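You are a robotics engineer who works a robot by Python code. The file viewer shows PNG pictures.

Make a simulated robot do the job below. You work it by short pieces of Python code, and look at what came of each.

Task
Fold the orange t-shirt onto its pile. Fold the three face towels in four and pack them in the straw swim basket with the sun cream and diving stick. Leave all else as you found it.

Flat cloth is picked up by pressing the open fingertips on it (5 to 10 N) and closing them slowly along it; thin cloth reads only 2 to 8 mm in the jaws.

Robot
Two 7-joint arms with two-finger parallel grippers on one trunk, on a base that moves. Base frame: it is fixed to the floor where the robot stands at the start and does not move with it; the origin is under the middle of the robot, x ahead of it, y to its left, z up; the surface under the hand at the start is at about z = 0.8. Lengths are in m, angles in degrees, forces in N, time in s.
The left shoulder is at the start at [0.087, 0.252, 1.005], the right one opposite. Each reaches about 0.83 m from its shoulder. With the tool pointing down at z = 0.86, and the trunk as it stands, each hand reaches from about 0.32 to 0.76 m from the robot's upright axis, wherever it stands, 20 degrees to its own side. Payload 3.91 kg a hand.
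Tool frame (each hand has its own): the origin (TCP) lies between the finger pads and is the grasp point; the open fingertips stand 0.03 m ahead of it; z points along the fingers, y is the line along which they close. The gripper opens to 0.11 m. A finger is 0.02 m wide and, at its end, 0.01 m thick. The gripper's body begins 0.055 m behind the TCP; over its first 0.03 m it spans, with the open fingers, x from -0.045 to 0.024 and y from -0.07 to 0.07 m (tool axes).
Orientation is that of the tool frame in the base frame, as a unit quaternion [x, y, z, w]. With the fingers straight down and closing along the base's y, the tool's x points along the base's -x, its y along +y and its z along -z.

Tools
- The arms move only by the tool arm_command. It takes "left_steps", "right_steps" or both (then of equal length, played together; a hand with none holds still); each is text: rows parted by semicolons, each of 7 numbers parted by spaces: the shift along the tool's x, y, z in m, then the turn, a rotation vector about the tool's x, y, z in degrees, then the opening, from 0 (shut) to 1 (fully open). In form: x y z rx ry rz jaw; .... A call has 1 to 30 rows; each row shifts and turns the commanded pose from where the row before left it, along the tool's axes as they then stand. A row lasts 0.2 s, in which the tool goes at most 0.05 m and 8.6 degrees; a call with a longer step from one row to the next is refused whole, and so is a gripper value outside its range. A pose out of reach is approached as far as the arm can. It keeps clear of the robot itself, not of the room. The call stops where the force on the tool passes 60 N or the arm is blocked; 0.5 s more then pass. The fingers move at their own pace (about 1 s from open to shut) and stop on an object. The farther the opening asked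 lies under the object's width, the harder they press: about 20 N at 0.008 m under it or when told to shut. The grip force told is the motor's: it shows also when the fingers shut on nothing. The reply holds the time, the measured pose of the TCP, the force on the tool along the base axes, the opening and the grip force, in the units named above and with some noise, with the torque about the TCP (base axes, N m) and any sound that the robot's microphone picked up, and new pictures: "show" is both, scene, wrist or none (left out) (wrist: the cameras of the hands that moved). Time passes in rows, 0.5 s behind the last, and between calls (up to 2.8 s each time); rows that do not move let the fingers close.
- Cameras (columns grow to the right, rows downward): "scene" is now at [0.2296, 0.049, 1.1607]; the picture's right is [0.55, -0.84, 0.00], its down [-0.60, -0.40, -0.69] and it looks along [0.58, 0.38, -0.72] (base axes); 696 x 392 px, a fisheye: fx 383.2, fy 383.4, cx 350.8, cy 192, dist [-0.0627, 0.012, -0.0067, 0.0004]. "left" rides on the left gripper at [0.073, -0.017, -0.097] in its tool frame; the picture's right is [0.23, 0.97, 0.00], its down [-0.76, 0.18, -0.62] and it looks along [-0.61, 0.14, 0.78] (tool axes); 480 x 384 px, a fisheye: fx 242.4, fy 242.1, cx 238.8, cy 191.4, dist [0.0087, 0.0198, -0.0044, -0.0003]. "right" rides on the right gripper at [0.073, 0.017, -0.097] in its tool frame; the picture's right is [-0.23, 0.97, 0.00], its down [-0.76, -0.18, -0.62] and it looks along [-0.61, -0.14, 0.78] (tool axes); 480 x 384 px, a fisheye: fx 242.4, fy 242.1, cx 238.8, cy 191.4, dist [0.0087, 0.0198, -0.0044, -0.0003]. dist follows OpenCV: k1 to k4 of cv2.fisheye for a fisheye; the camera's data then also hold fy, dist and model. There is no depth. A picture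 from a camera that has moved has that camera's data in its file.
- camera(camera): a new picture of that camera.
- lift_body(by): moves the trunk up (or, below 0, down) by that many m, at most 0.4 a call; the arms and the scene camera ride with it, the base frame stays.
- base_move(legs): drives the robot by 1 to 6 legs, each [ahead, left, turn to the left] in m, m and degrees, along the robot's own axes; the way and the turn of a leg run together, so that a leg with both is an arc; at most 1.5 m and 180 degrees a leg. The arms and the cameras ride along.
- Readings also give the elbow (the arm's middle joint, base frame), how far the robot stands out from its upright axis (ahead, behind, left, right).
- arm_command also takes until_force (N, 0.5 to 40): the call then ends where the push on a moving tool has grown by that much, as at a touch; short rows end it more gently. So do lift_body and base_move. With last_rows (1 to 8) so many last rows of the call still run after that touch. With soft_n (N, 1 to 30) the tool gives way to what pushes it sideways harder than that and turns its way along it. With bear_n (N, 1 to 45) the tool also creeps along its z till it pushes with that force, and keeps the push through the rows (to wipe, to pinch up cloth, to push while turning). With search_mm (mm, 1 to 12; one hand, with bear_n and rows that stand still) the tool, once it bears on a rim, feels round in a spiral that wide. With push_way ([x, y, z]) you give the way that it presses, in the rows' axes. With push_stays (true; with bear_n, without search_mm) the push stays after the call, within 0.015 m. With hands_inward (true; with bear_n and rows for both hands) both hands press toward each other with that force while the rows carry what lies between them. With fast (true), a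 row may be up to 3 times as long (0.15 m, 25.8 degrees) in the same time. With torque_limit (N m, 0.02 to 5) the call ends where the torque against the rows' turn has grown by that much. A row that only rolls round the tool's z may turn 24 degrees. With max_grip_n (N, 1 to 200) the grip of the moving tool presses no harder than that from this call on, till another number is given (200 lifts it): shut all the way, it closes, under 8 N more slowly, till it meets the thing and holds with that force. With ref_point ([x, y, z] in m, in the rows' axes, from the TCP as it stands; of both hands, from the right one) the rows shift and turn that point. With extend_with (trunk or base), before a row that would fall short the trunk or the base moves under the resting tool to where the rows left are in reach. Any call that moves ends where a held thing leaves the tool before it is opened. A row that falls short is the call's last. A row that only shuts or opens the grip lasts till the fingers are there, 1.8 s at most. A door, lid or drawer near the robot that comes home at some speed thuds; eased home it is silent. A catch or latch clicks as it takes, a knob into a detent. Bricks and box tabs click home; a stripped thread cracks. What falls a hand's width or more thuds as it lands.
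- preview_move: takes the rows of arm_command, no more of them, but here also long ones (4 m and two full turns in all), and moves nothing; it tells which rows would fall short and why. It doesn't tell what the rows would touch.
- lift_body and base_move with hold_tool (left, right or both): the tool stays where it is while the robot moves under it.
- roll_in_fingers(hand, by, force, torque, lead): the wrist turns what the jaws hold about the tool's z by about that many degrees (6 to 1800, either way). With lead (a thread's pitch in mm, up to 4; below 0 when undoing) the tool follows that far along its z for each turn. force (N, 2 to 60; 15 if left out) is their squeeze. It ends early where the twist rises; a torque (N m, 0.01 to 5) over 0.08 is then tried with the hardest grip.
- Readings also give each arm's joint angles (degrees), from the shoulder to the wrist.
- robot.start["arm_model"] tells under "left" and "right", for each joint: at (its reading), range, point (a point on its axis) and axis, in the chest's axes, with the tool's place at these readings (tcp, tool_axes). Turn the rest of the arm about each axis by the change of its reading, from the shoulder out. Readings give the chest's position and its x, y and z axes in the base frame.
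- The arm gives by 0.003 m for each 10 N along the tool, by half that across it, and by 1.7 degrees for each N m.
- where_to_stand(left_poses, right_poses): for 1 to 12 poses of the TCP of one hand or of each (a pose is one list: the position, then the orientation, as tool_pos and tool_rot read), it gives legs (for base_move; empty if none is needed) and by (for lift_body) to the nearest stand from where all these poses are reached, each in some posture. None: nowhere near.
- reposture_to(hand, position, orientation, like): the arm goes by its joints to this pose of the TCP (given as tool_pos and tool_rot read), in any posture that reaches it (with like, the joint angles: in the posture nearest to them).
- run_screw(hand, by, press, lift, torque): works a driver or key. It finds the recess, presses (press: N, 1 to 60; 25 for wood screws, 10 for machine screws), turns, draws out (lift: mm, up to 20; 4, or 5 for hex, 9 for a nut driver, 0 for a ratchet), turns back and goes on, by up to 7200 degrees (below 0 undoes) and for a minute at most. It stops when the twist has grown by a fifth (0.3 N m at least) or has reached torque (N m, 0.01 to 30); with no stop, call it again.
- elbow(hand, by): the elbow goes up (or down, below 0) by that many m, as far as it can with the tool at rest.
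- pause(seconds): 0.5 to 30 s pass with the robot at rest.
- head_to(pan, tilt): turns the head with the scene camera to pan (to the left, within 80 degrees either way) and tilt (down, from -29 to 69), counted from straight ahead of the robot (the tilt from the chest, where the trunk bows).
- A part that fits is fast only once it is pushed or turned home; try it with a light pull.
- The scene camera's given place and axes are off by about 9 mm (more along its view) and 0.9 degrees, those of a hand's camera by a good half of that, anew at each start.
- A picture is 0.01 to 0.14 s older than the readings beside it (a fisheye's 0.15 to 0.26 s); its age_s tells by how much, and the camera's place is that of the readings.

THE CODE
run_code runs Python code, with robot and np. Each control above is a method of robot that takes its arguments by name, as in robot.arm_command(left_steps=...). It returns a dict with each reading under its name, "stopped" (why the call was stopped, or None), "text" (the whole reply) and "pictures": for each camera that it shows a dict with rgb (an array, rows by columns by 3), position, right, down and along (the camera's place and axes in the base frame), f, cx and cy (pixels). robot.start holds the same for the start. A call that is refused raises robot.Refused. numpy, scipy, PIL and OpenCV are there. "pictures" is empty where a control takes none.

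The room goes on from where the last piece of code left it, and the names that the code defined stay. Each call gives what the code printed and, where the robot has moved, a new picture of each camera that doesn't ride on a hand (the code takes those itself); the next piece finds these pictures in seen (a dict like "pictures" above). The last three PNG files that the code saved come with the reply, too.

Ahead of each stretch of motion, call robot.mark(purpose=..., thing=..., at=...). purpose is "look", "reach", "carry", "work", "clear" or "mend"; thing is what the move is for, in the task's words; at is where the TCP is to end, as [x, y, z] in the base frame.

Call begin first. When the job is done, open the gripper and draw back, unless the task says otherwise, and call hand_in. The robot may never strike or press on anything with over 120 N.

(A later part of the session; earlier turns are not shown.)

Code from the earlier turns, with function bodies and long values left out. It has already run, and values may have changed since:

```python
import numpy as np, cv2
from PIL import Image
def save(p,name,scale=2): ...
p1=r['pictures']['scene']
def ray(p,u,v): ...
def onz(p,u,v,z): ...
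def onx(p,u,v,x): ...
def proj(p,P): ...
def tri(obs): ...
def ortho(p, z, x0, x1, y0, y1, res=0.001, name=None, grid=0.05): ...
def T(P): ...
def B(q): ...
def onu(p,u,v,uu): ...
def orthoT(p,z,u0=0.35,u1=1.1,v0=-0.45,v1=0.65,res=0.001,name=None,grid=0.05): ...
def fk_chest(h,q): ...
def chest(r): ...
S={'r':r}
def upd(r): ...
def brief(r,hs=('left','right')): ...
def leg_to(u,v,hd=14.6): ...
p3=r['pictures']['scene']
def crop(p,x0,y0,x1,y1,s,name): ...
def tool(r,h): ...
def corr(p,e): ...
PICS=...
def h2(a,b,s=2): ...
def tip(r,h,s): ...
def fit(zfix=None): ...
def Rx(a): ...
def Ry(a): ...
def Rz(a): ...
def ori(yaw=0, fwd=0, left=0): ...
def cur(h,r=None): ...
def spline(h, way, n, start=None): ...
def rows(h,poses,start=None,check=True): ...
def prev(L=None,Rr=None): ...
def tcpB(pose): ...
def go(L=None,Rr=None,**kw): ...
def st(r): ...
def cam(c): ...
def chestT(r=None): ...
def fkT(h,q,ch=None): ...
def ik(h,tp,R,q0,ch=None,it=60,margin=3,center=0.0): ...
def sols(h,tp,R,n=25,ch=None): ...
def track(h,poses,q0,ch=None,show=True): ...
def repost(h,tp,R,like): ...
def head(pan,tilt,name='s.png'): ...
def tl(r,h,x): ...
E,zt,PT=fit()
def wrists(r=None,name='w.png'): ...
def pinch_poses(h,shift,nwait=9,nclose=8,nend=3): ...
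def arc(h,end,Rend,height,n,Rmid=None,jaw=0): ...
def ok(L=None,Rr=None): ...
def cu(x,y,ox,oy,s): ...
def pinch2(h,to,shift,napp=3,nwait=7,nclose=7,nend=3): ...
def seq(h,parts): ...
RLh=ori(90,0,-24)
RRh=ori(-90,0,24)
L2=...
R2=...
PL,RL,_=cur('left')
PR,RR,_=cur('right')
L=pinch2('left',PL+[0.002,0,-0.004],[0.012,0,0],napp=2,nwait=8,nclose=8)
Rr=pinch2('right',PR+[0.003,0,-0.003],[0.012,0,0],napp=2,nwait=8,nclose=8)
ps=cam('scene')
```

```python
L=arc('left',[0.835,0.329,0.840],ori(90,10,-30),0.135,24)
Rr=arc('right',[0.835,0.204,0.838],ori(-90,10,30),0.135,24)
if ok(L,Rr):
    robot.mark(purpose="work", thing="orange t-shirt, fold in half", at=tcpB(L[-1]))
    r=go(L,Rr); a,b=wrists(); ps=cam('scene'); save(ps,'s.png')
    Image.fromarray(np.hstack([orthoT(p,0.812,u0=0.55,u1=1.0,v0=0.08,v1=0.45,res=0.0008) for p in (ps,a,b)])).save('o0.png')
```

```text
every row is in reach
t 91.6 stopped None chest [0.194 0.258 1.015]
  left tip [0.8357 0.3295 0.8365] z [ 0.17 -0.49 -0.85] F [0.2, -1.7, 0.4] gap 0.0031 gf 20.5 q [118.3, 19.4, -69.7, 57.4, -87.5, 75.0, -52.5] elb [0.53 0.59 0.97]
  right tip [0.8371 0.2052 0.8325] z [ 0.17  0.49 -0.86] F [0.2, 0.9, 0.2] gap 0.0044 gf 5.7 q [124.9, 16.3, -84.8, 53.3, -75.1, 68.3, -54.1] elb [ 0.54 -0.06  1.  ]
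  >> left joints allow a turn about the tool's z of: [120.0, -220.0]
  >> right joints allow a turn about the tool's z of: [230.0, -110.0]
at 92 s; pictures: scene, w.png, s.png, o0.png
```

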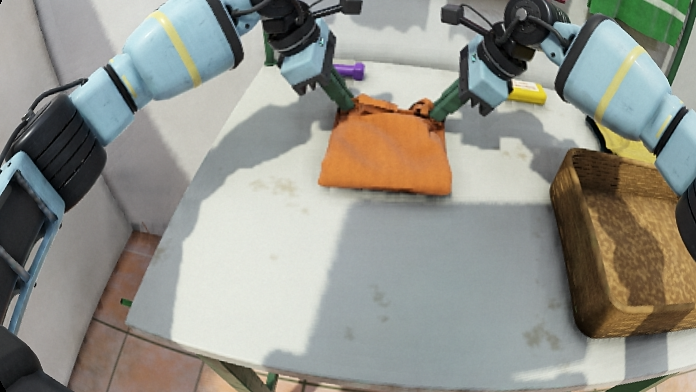

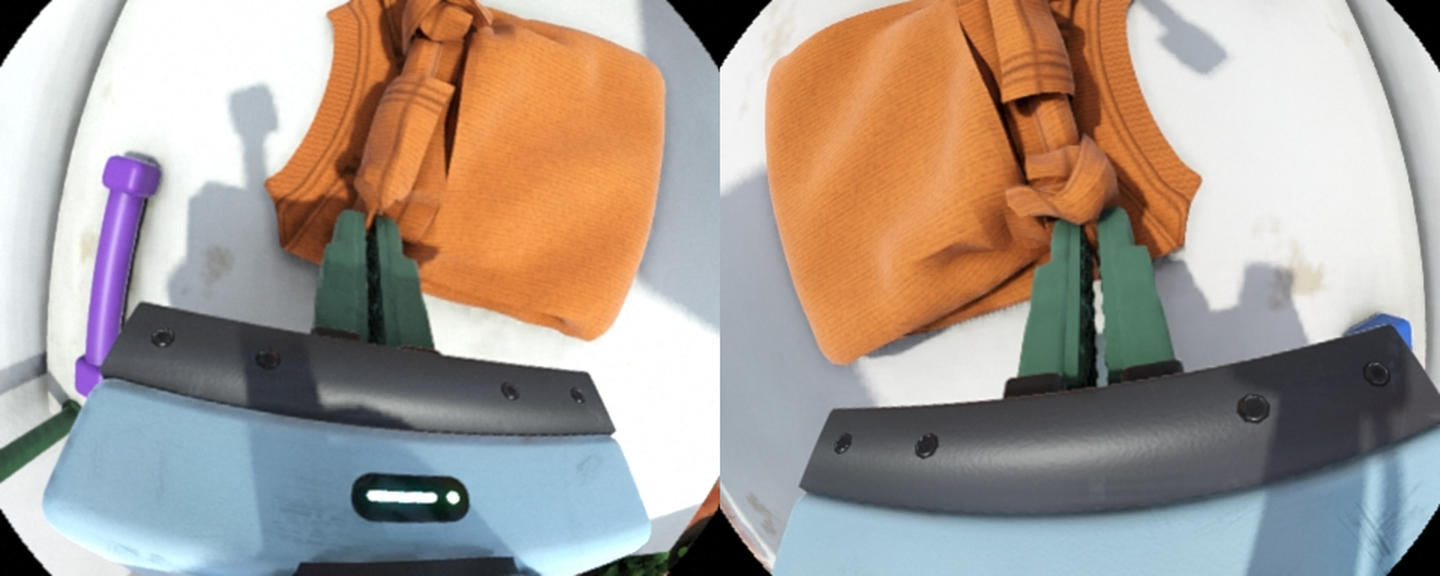

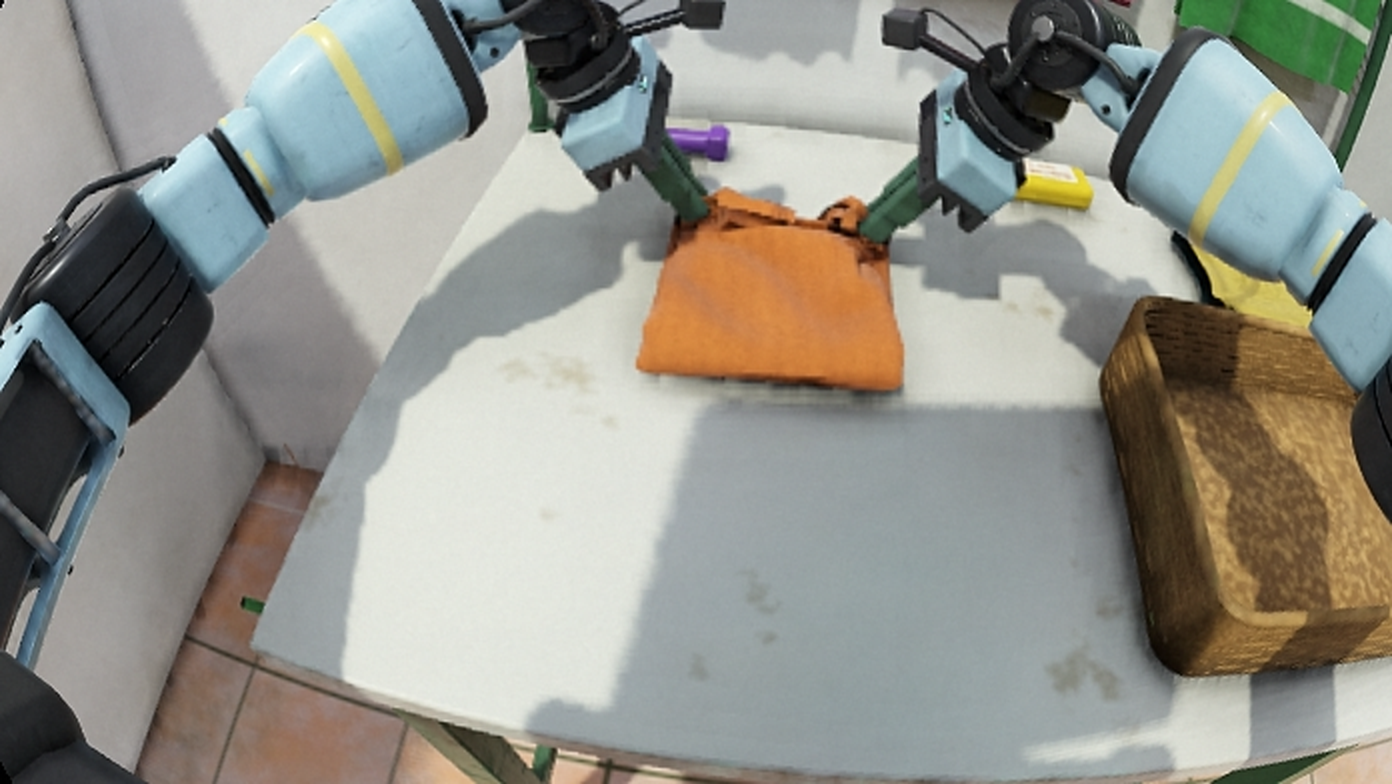

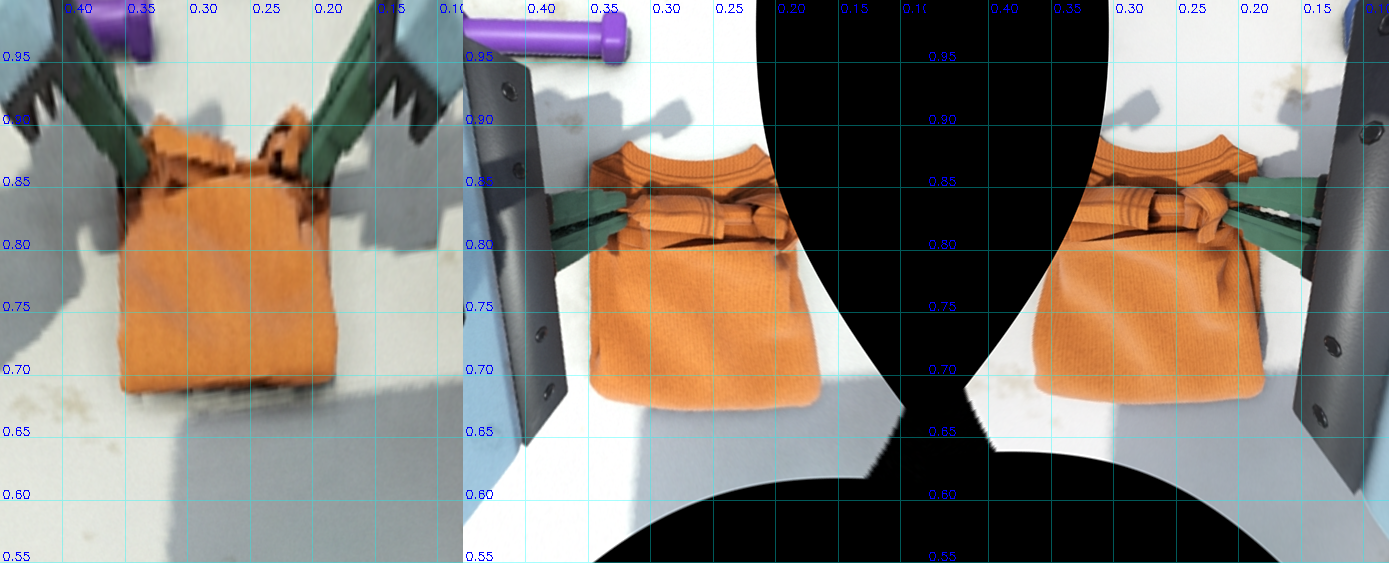

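```python
PL,RL,_=cur('left'); PR,RR,_=cur('right')
L=spline('left',[(0.28,[0.842,0.329,0.839],ori(90,10,-30),.28),(0.62,[0.885,0.331,0.841],ori(90,20,-30),.28),(0.78,[0.878,0.365,0.875],ori(90,20,-30),.28),(1,[0.80,0.43,0.91],ori(75,15,-25),.28)],16)
Rr=spline('right',[(0.28,[0.842,0.205,0.836],ori(-90,10,30),.28),(0.62,[0.885,0.203,0.839],ori(-90,20,30),.28),(0.78,[0.878,0.17,0.875],ori(-90,20,30),.28),(1,[0.79,0.15,0.92],ori(-90,12,20),.28)],16)
if ok(L,Rr):
    robot.mark(purpose="clear", thing="orange t-shirt", at=tcpB(L[-1]))
    r=go(L,Rr); a,b=wrists(); ps=cam('scene'); save(ps,'s.png')
    Image.fromarray(np.hstack([orthoT(p,0.812,u0=0.55,u1=1.0,v0=0.08,v1=0.45,res=0.0008) for p in (ps,a,b)])).save('o0.png')
```

```text
every row is in reach
t 95.4 stopped None chest [0.194 0.258 1.017]
  left tip [0.8003 0.4301 0.9096] z [ 0.26 -0.4  -0.88] F [0.1, -0.2, -0.2] gap 0.0307 gf 0.1 q [123.4, 36.0, -68.6, 76.3, -88.0, 81.8, -61.2] elb [0.5  0.68 1.01]
  right tip [0.7897 0.1492 0.9195] z [ 0.21  0.33 -0.92] F [0.4, 0.1, -0.3] gap 0.0307 gf 0.1 q [136.8, 26.8, -88.1, 72.1, -77.6, 77.2, -42.1] elb [ 0.51 -0.12  1.07]
  >> left joints allow a turn about the tool's z of: [110.0, -230.0]
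  >> right joints allow a turn about the tool's z of: [220.0, -130.0]
at 95 s; pictures: scene, w.png, s.png, o0.png
```

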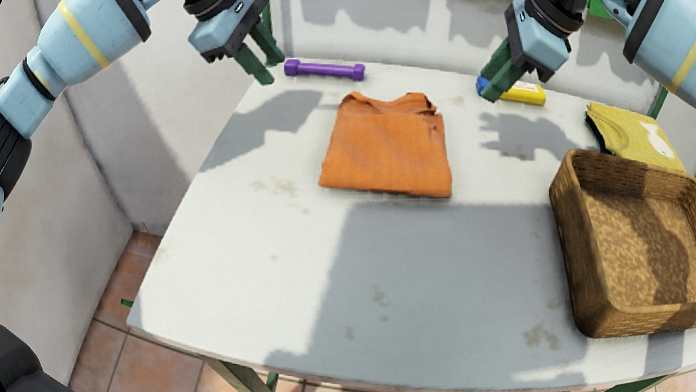

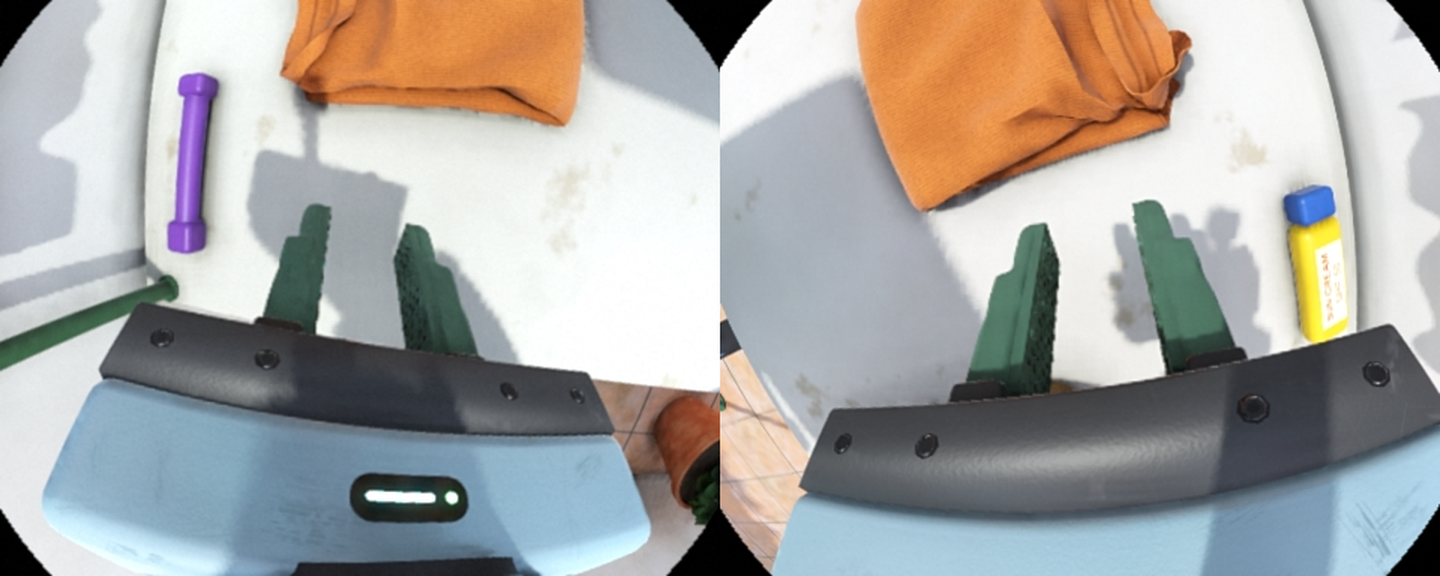

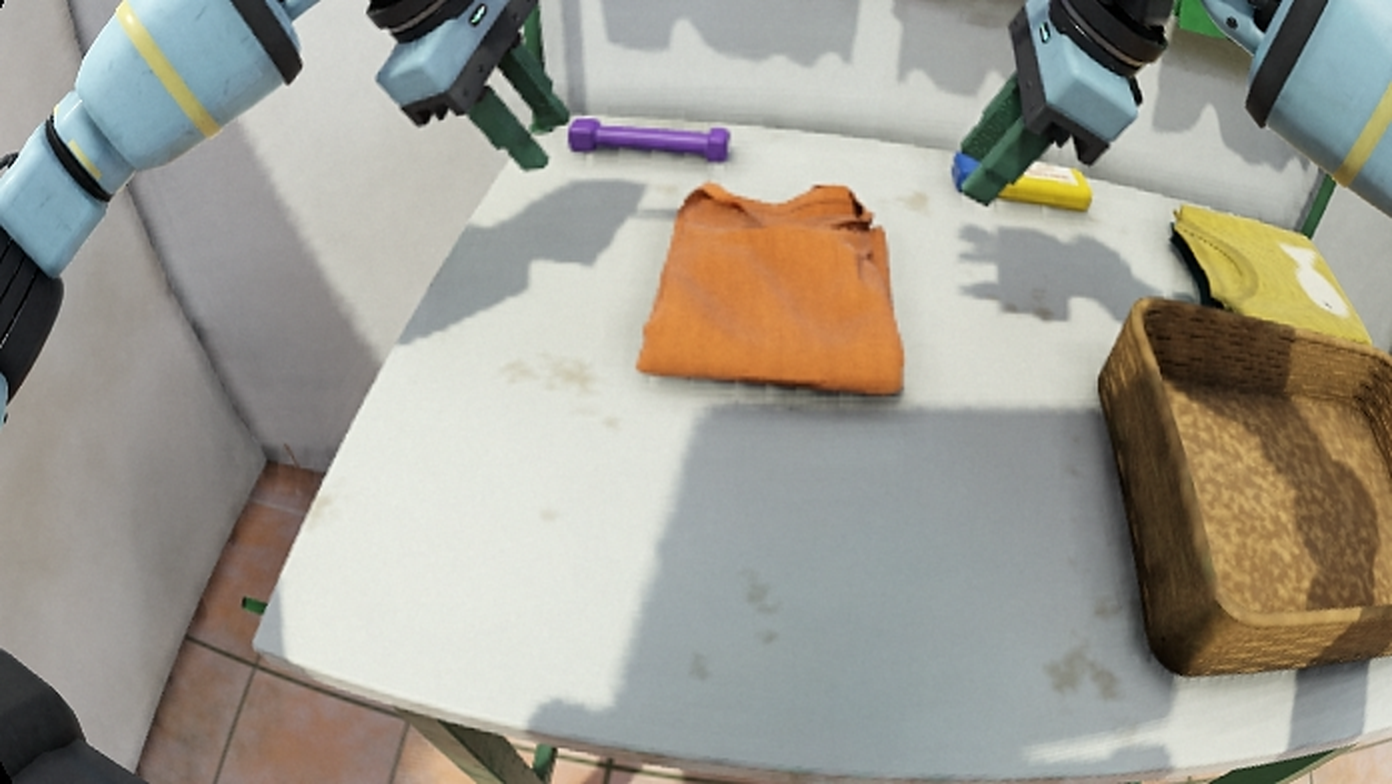

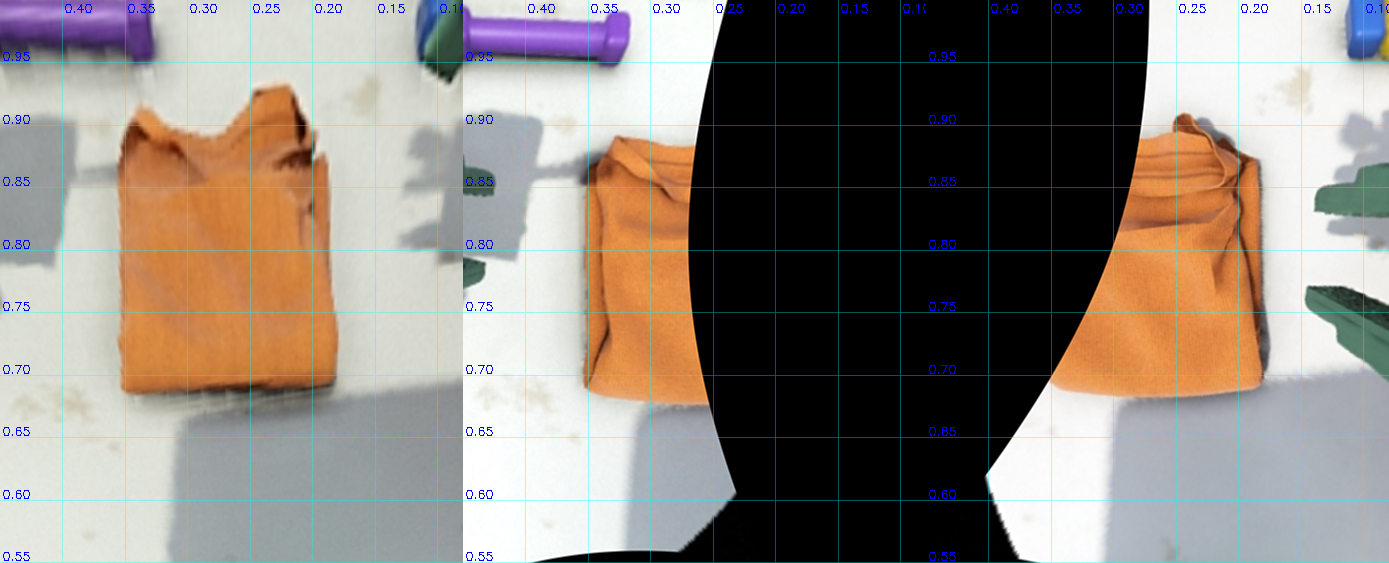

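```python
C={k:corr(p,E[c]) for k,(c,p) in PICS.items()}
print('cab back edge at wall',[T(onu(C['s3'],*h2(*uv),1.05)).round(3) for uv in [(978,230),(966,300)]],[T(onu(C['s0'],*h2(*uv),1.05)).round(3) for uv in [(1285,440),(1390,225)]])
print('cab front-left floor',T(onz(C['s2'],*h2(900,432),0)),T(onz(C['s2'],*h2(1175,213),0)))
# vertical edges: intersect bearings from two stands
def bear(o1,o2):
    A=[];bb=[]
    for p,u,v in (o1,o2):
        d=T(ray(p,u,v))[:2]; n=np.array([-d[1],d[0]]); n/=np.linalg.norm(n); A.append(n); bb.append(n@T(p['position'])[:2])
    return np.linalg.solve(A,bb)
print('edge dark/green',bear((C['s2'],*h2(1000,120)),(C['s3'],*h2(1105,395))))
print('pile',[T(tri([(C['s3'],*h2(*x)),(C['s4'],*h2(*y))])[0]) for x,y in [((828,239),(1312,237))]])
for z in (0.815,0.825):
    print(z,[T(onz(C['s3'],*h2(*uv),z))[:2].round(3) for uv in [(681,275),(828,239),(928,303),(738,352),(681,300)]])
crop(p0_scene,480,0,696,200,5,'c.png'); crop(p3,440,60,696,300,4,'c2.png'); crop(p1,90,110,400,330,4,'c3.png')
```

```text
cab back edge at wall [array([ 1.05 , -0.696,  0.76 ]), array([ 1.05 , -0.699,  0.634])] [array([ 1.05 , -0.697,  0.485]), array([ 1.05 , -0.664,  0.886])]
cab front-left floor [ 0.6426 -0.5307  0.    ] [ 0.9931 -1.4753  0.    ]
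edge dark/green [ 0.6527 -0.4685]
pile [array([ 0.9402, -0.2901,  0.8597])]
0.815 [array([ 1.013, -0.15 ]), array([ 1.018, -0.358]), array([ 0.837, -0.353]), array([ 0.85, -0.12]), array([ 0.962, -0.122])]
0.825 [array([ 0.995, -0.14 ]), array([ 1.   , -0.342]), array([ 0.824, -0.338]), array([ 0.836, -0.111]), array([ 0.946, -0.113])]
at 95 s; pictures: c.png, c2.png, c3.png
```

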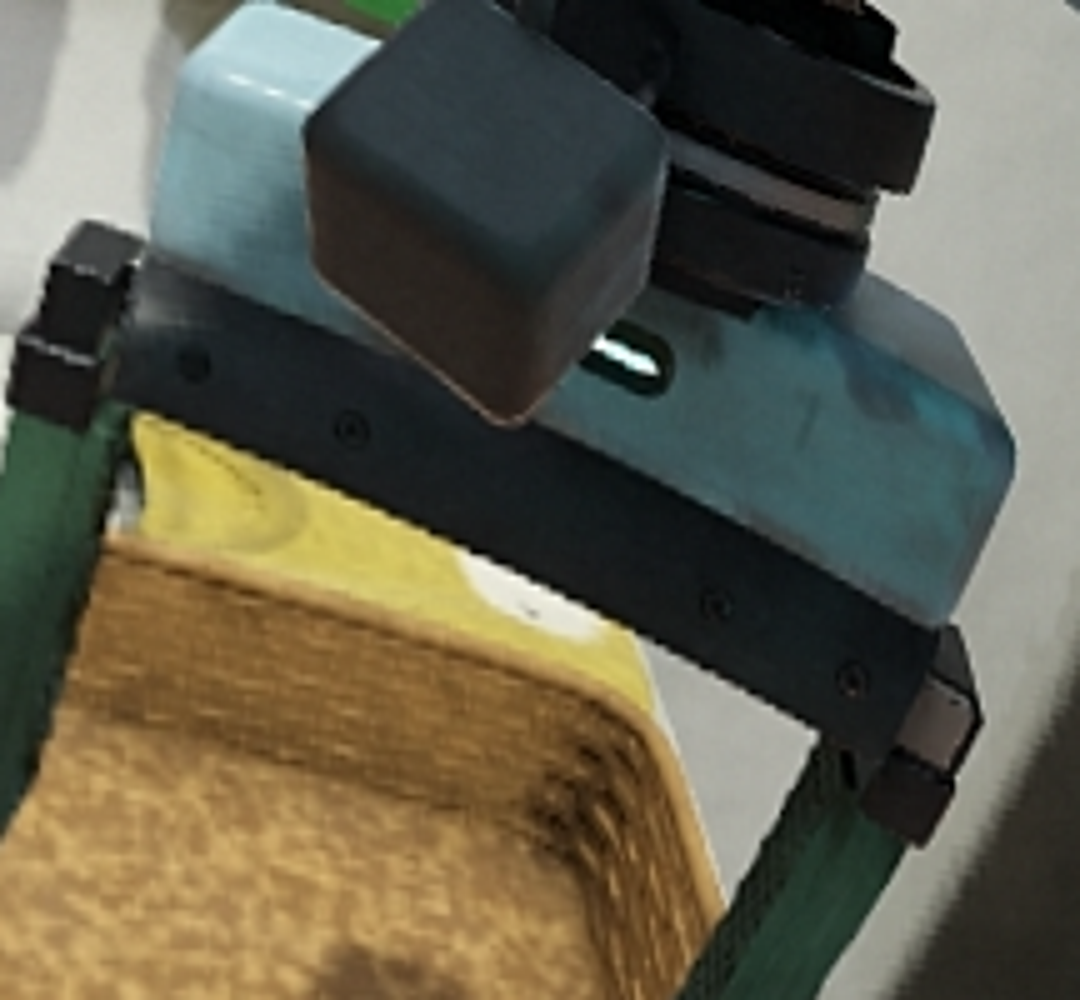

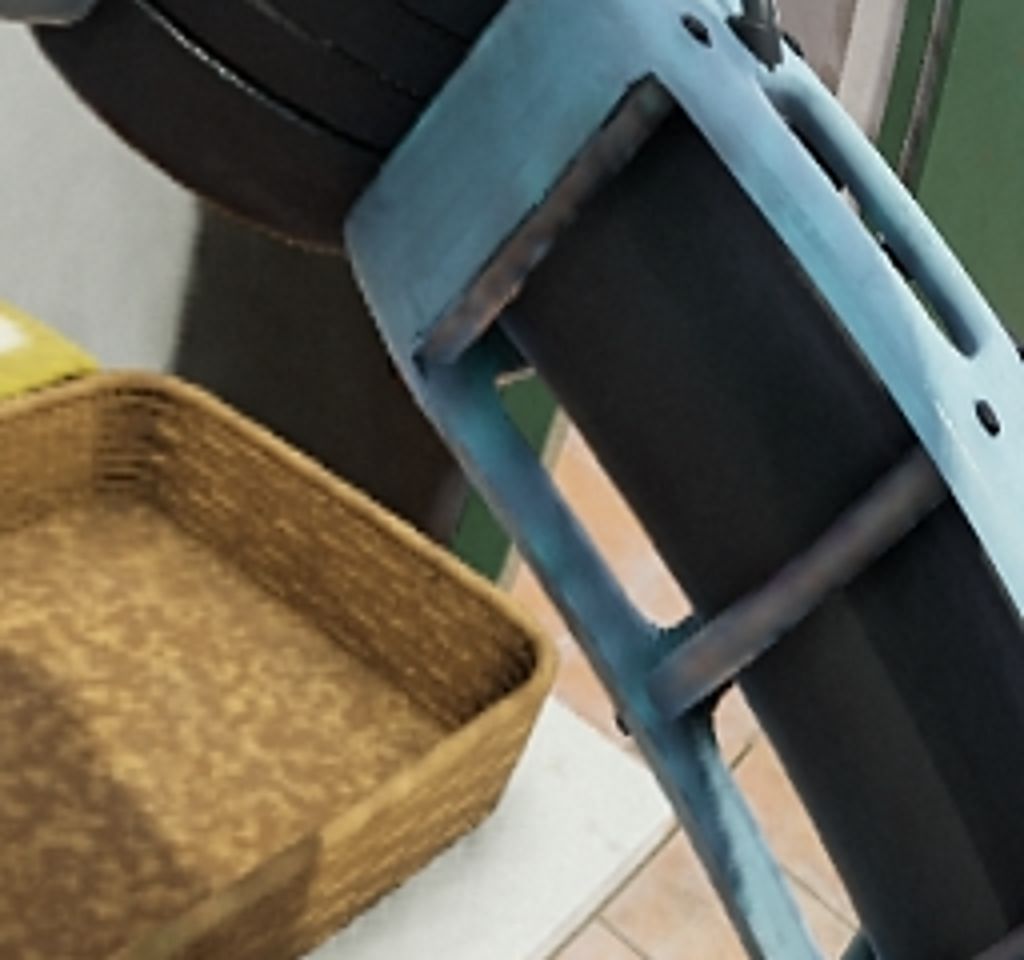

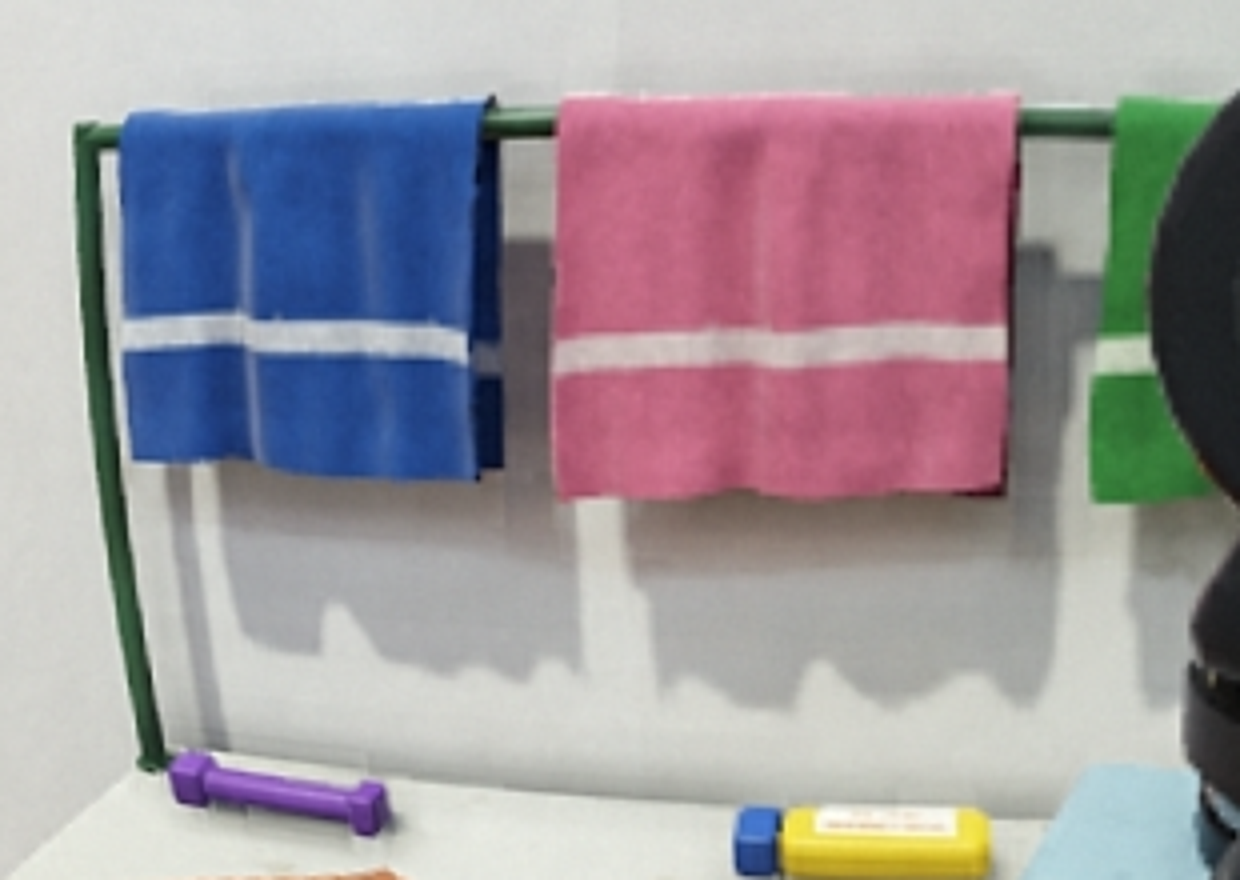

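```python
Rg=ori(-90,8,6)
Rr=spline('right',[(0.65,[0.70,0.255,0.885],Rg,.38),(1,[0.697,0.266,0.834],Rg,.38)],12)
if ok(None,Rr):
    robot.mark(purpose="reach", thing="orange t-shirt, folded", at=tcpB(([0.70,0.268,0.81],Rg)))
    r=go(None,Rr); a,b=wrists(); ps=cam('scene'); save(ps,'s.png')
```

```text
every row is in reach
t 98.2 stopped None chest [0.194 0.258 1.017]
  left tip [0.8    0.43   0.9099] z [ 0.25 -0.41 -0.88] F [0.0, -0.3, 0.1] gap 0.0307 gf 0.1 q [123.3, 35.9, -68.6, 76.2, -88.0, 81.8, -61.2] elb [0.5  0.68 1.01]
  right tip [0.6966 0.2671 0.8343] z [ 0.14  0.1  -0.98] F [0.0, 0.1, -0.1] gap 0.0426 gf 0.0 q [136.1, 11.8, -96.9, 83.5, -84.9, 78.2, -18.7] elb [ 0.53 -0.04  1.06]
  >> right joints allow a turn about the tool's z of: [190.0, -150.0]
at 98 s; pictures: scene, w.png, s.png
```

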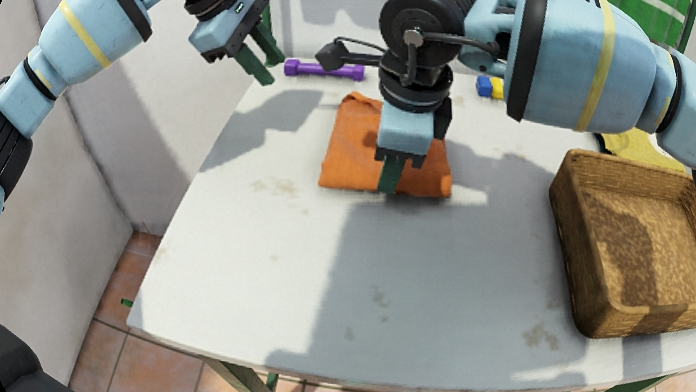

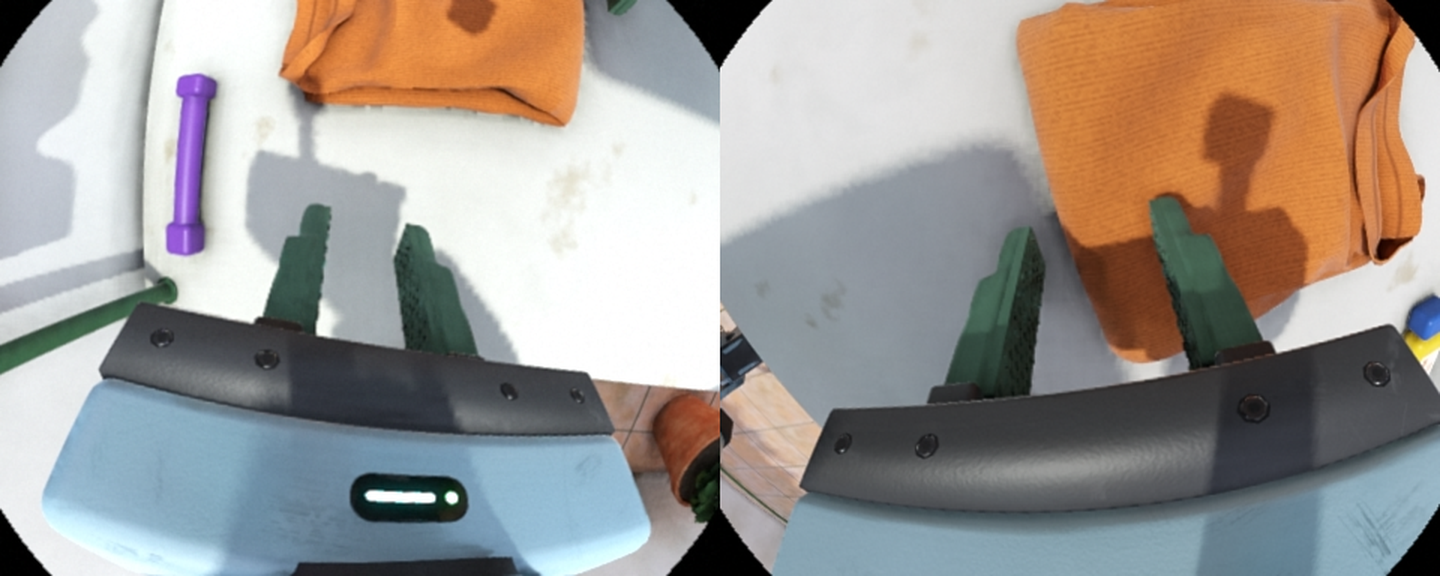

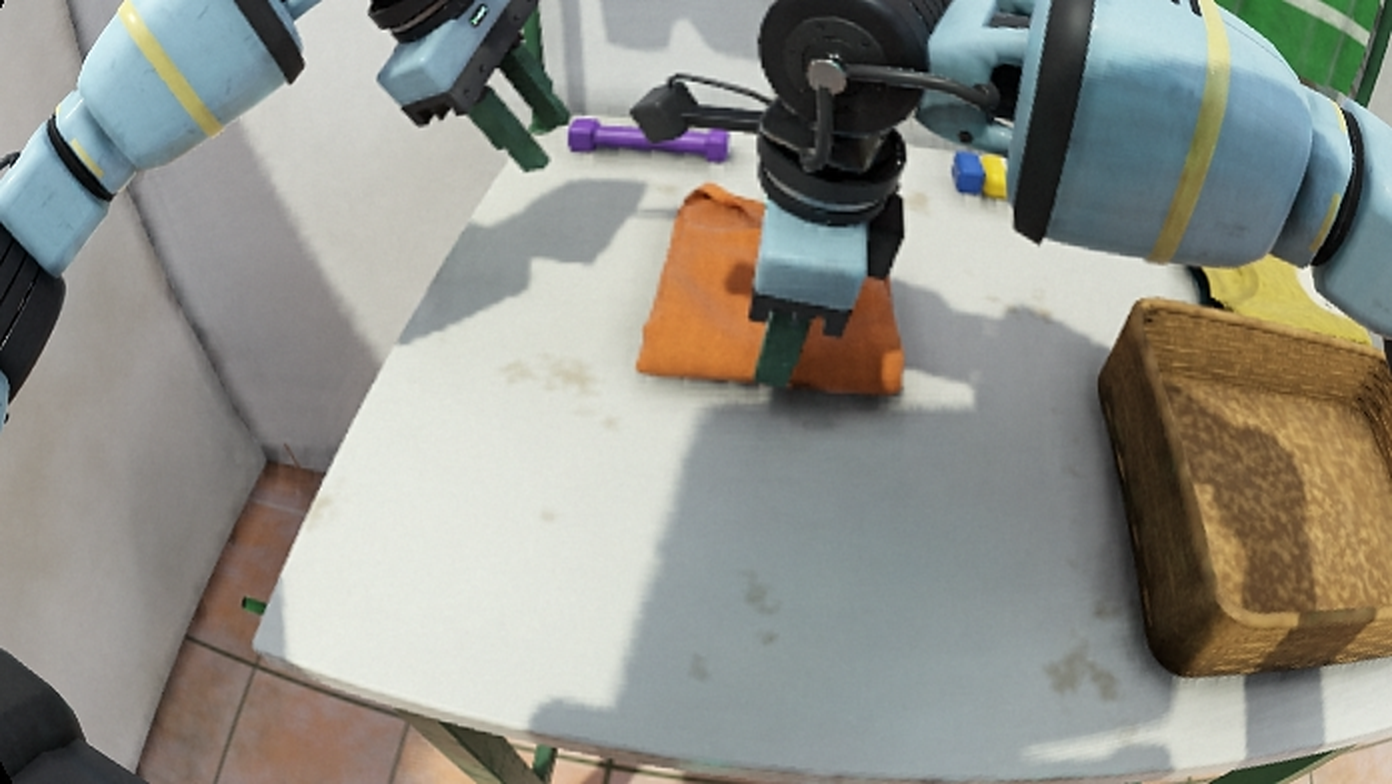

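```python
PR,RR,_=cur('right')
Rr=pinch2('right',PR+[0.001,0.001,-0.012],[0.010,0,0],napp=2,nwait=8,nclose=9)
robot.mark(purpose="work", thing="orange t-shirt, grip the fold", at=tcpB(([0.71,0.269,0.81],RR)))
r=go(None,Rr,bear_n=6); a,b=wrists(); ps=cam('scene'); save(ps,'s.png')
```

```text
t 102.8 stopped None chest [0.193 0.258 1.017]
  left tip [0.7995 0.4302 0.9105] z [ 0.26 -0.41 -0.88] F [0.0, -0.2, -0.1] gap 0.0307 gf 0.0 q [123.3, 35.9, -68.6, 76.2, -88.0, 81.8, -61.2] elb [0.5  0.68 1.01]
  right tip [0.7088 0.2703 0.809 ] z [ 0.14  0.11 -0.98] F [-0.8, -0.2, 5.8] gap 0.0073 gf 6.7 q [133.3, 10.4, -97.8, 80.0, -86.5, 76.4, -20.8] elb [ 0.54 -0.03  1.05]
  >> right joints allow a turn about the tool's z of: [190.0, -150.0]
at 103 s; pictures: scene, w.png, s.png
```

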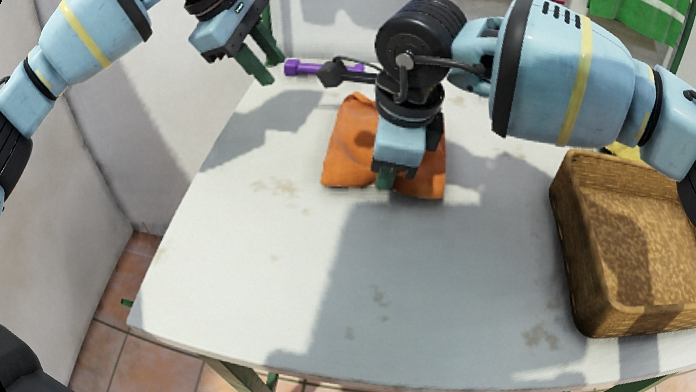

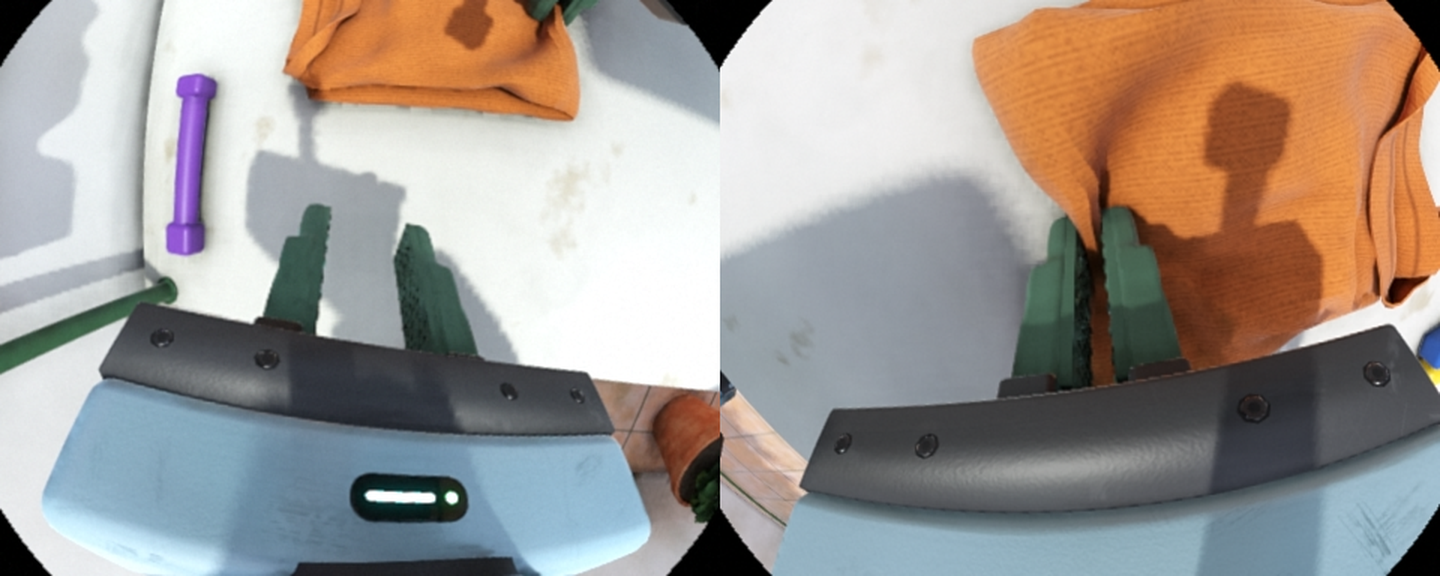

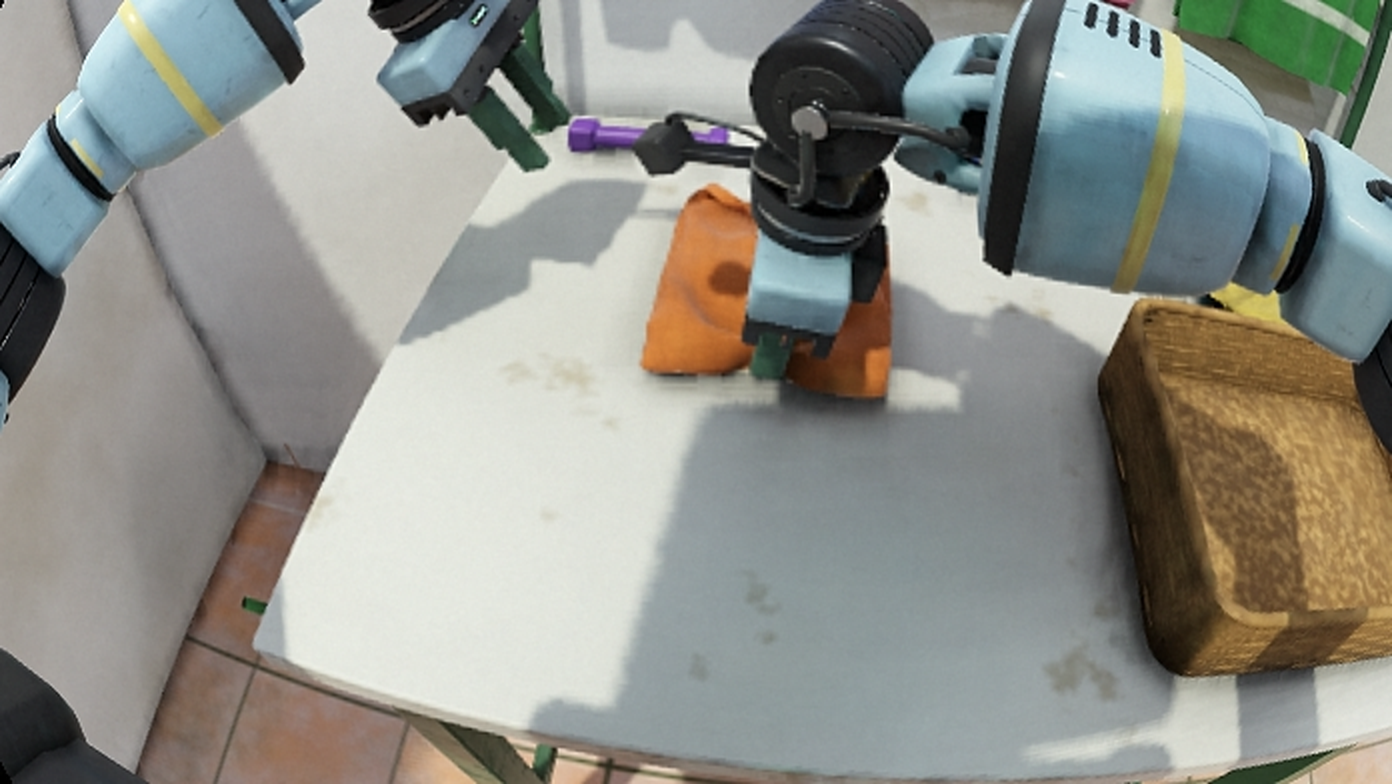

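```python
Rr=spline('right',[(0.3,[0.735,0.268,0.90],ori(-90,8,6),0),(0.65,[0.795,0.26,1.0],ori(-95,14,6),0),(1,[0.81,0.22,1.06],ori(-140,22,6),0)],20)
if ok(None,Rr):
    robot.mark(purpose="carry", thing="orange t-shirt", at=tcpB(([0.90,-0.29,0.85],ori(-180,25,10))))
    r=go(None,Rr); a,b=wrists(); ps=cam('scene'); save(ps,'s.png')
```

```text
every row is in reach
t 107.3 stopped None chest [0.193 0.258 1.017]
  left tip [0.7999 0.4301 0.9101] z [ 0.25 -0.41 -0.88] F [0.2, -0.1, 0.0] gap 0.0307 gf 0.2 q [123.3, 35.9, -68.6, 76.2, -88.0, 81.8, -61.2] elb [0.5  0.68 1.01]
  right tip [0.8108 0.2192 1.0567] z [ 0.38  0.1  -0.92] F [0.0, 0.0, -0.8] gap 0.0065 gf 5.1 q [151.8, 4.0, -90.6, 47.5, -82.6, 88.7, 5.7] elb [0.51 0.01 1.15]
  >> right joints allow a turn about the tool's z of: [170.0, -170.0]
at 108 s; pictures: scene, w.png, s.png
```

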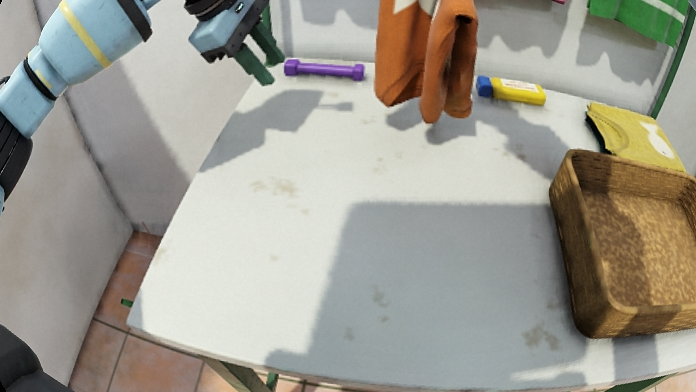

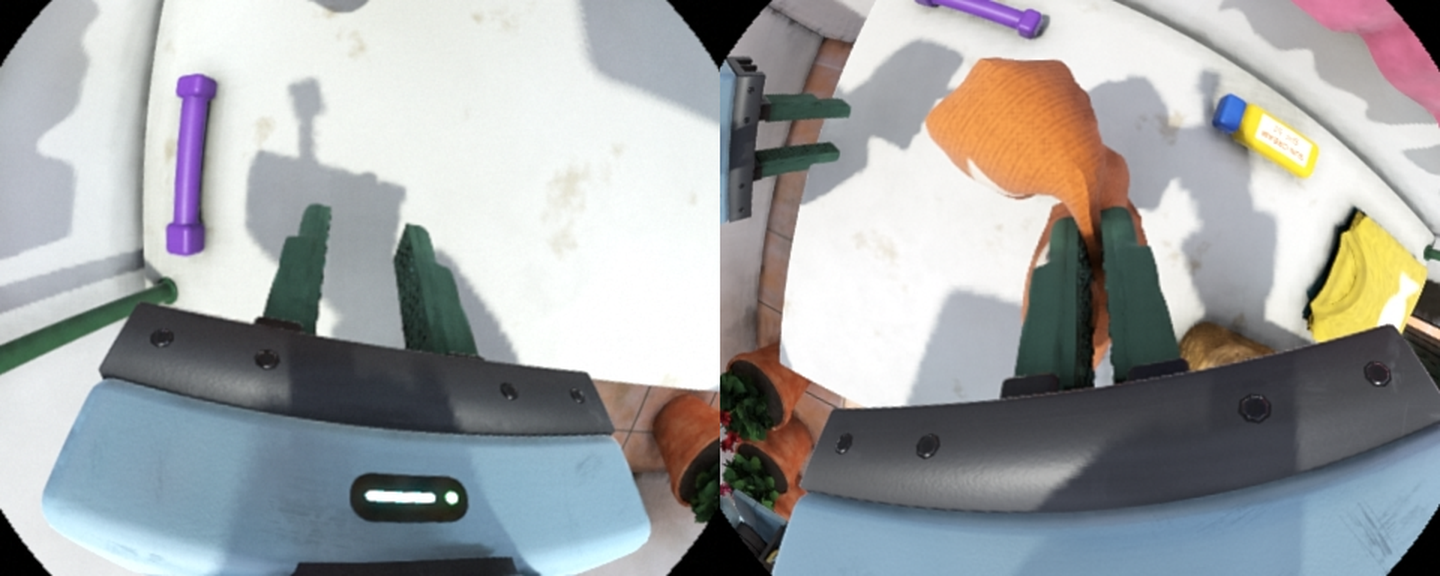

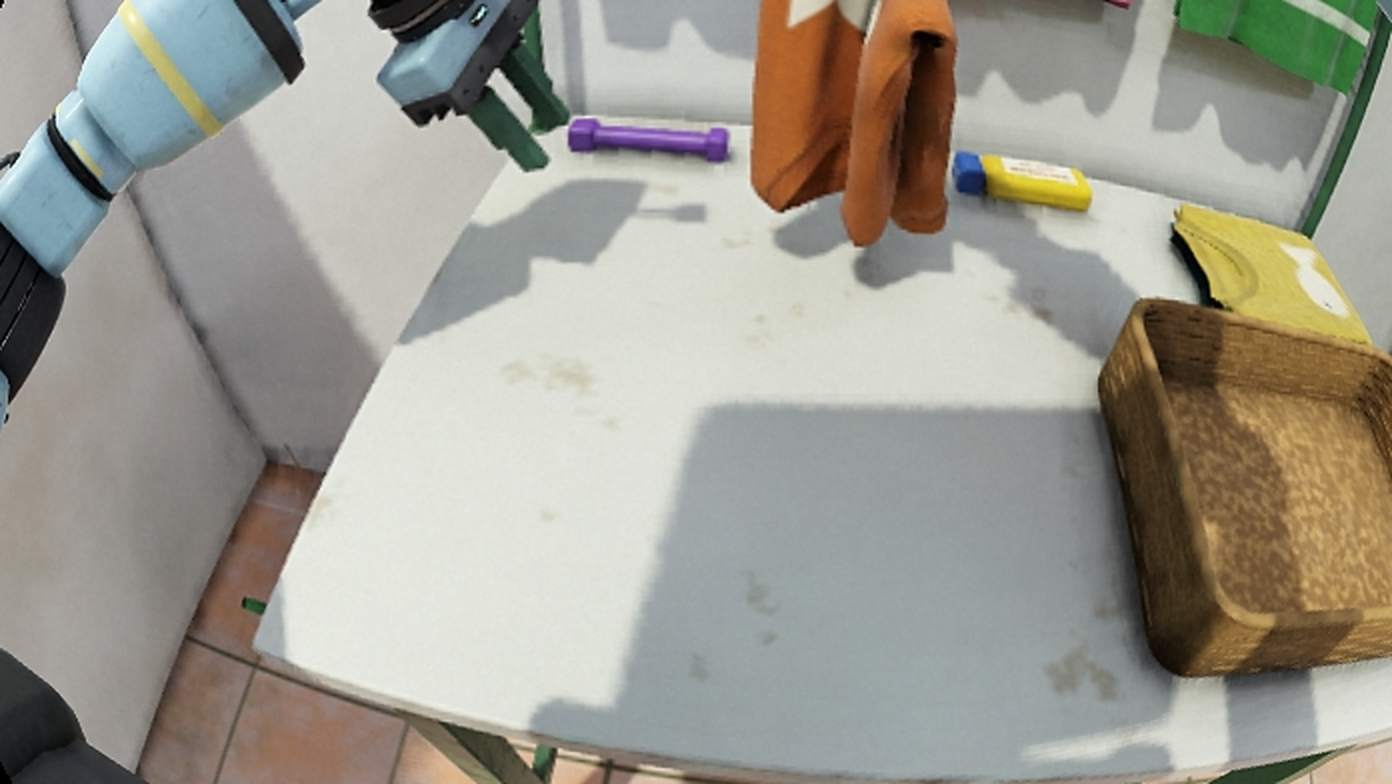

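```python
def drive(u,v,hd=15.3,**kw):
    r=upd(robot.base_move(legs=[leg_to(u,v,hd)],**kw)); print('base',T([*r['robot x, y, heading'][:2],0])[:2],r['robot x, y, heading'][2]); st(r); return r
robot.mark(purpose="carry", thing="orange t-shirt", at=tcpB(([0.90,-0.29,0.85],ori(-180,25,10))))
drive(0.18,0.11)
ps=head(-18,30); p5=robot.camera(camera='scene')['pictures']['scene']; a,b=wrists()
Image.fromarray(np.hstack([orthoT(p,0.825,u0=0.7,u1=1.08,v0=-0.42,v1=0.15,res=0.0008) for p in (ps,b)])).save('o0.png')
```

```text
base [0.1771 0.1119] 15.2
t 110.7 stopped None chest [0.25  0.114 1.017]
  left tip [0.8549 0.2889 0.91  ] z [ 0.26 -0.4  -0.88] F [-0.1, -0.3, 0.1] gap 0.0307 gf 0.0 q [123.3, 35.9, -68.6, 76.2, -88.0, 81.8, -61.2] elb [0.55 0.54 1.01]
  right tip [0.8672 0.0781 1.057 ] z [ 0.37  0.1  -0.92] F [0.0, 0.0, -0.6] gap 0.0065 gf 4.4 q [151.8, 3.9, -90.6, 47.2, -82.6, 88.8, 5.4] elb [ 0.56 -0.13  1.15]
at 113 s; pictures: scene, s.png, w.png, o0.png
```

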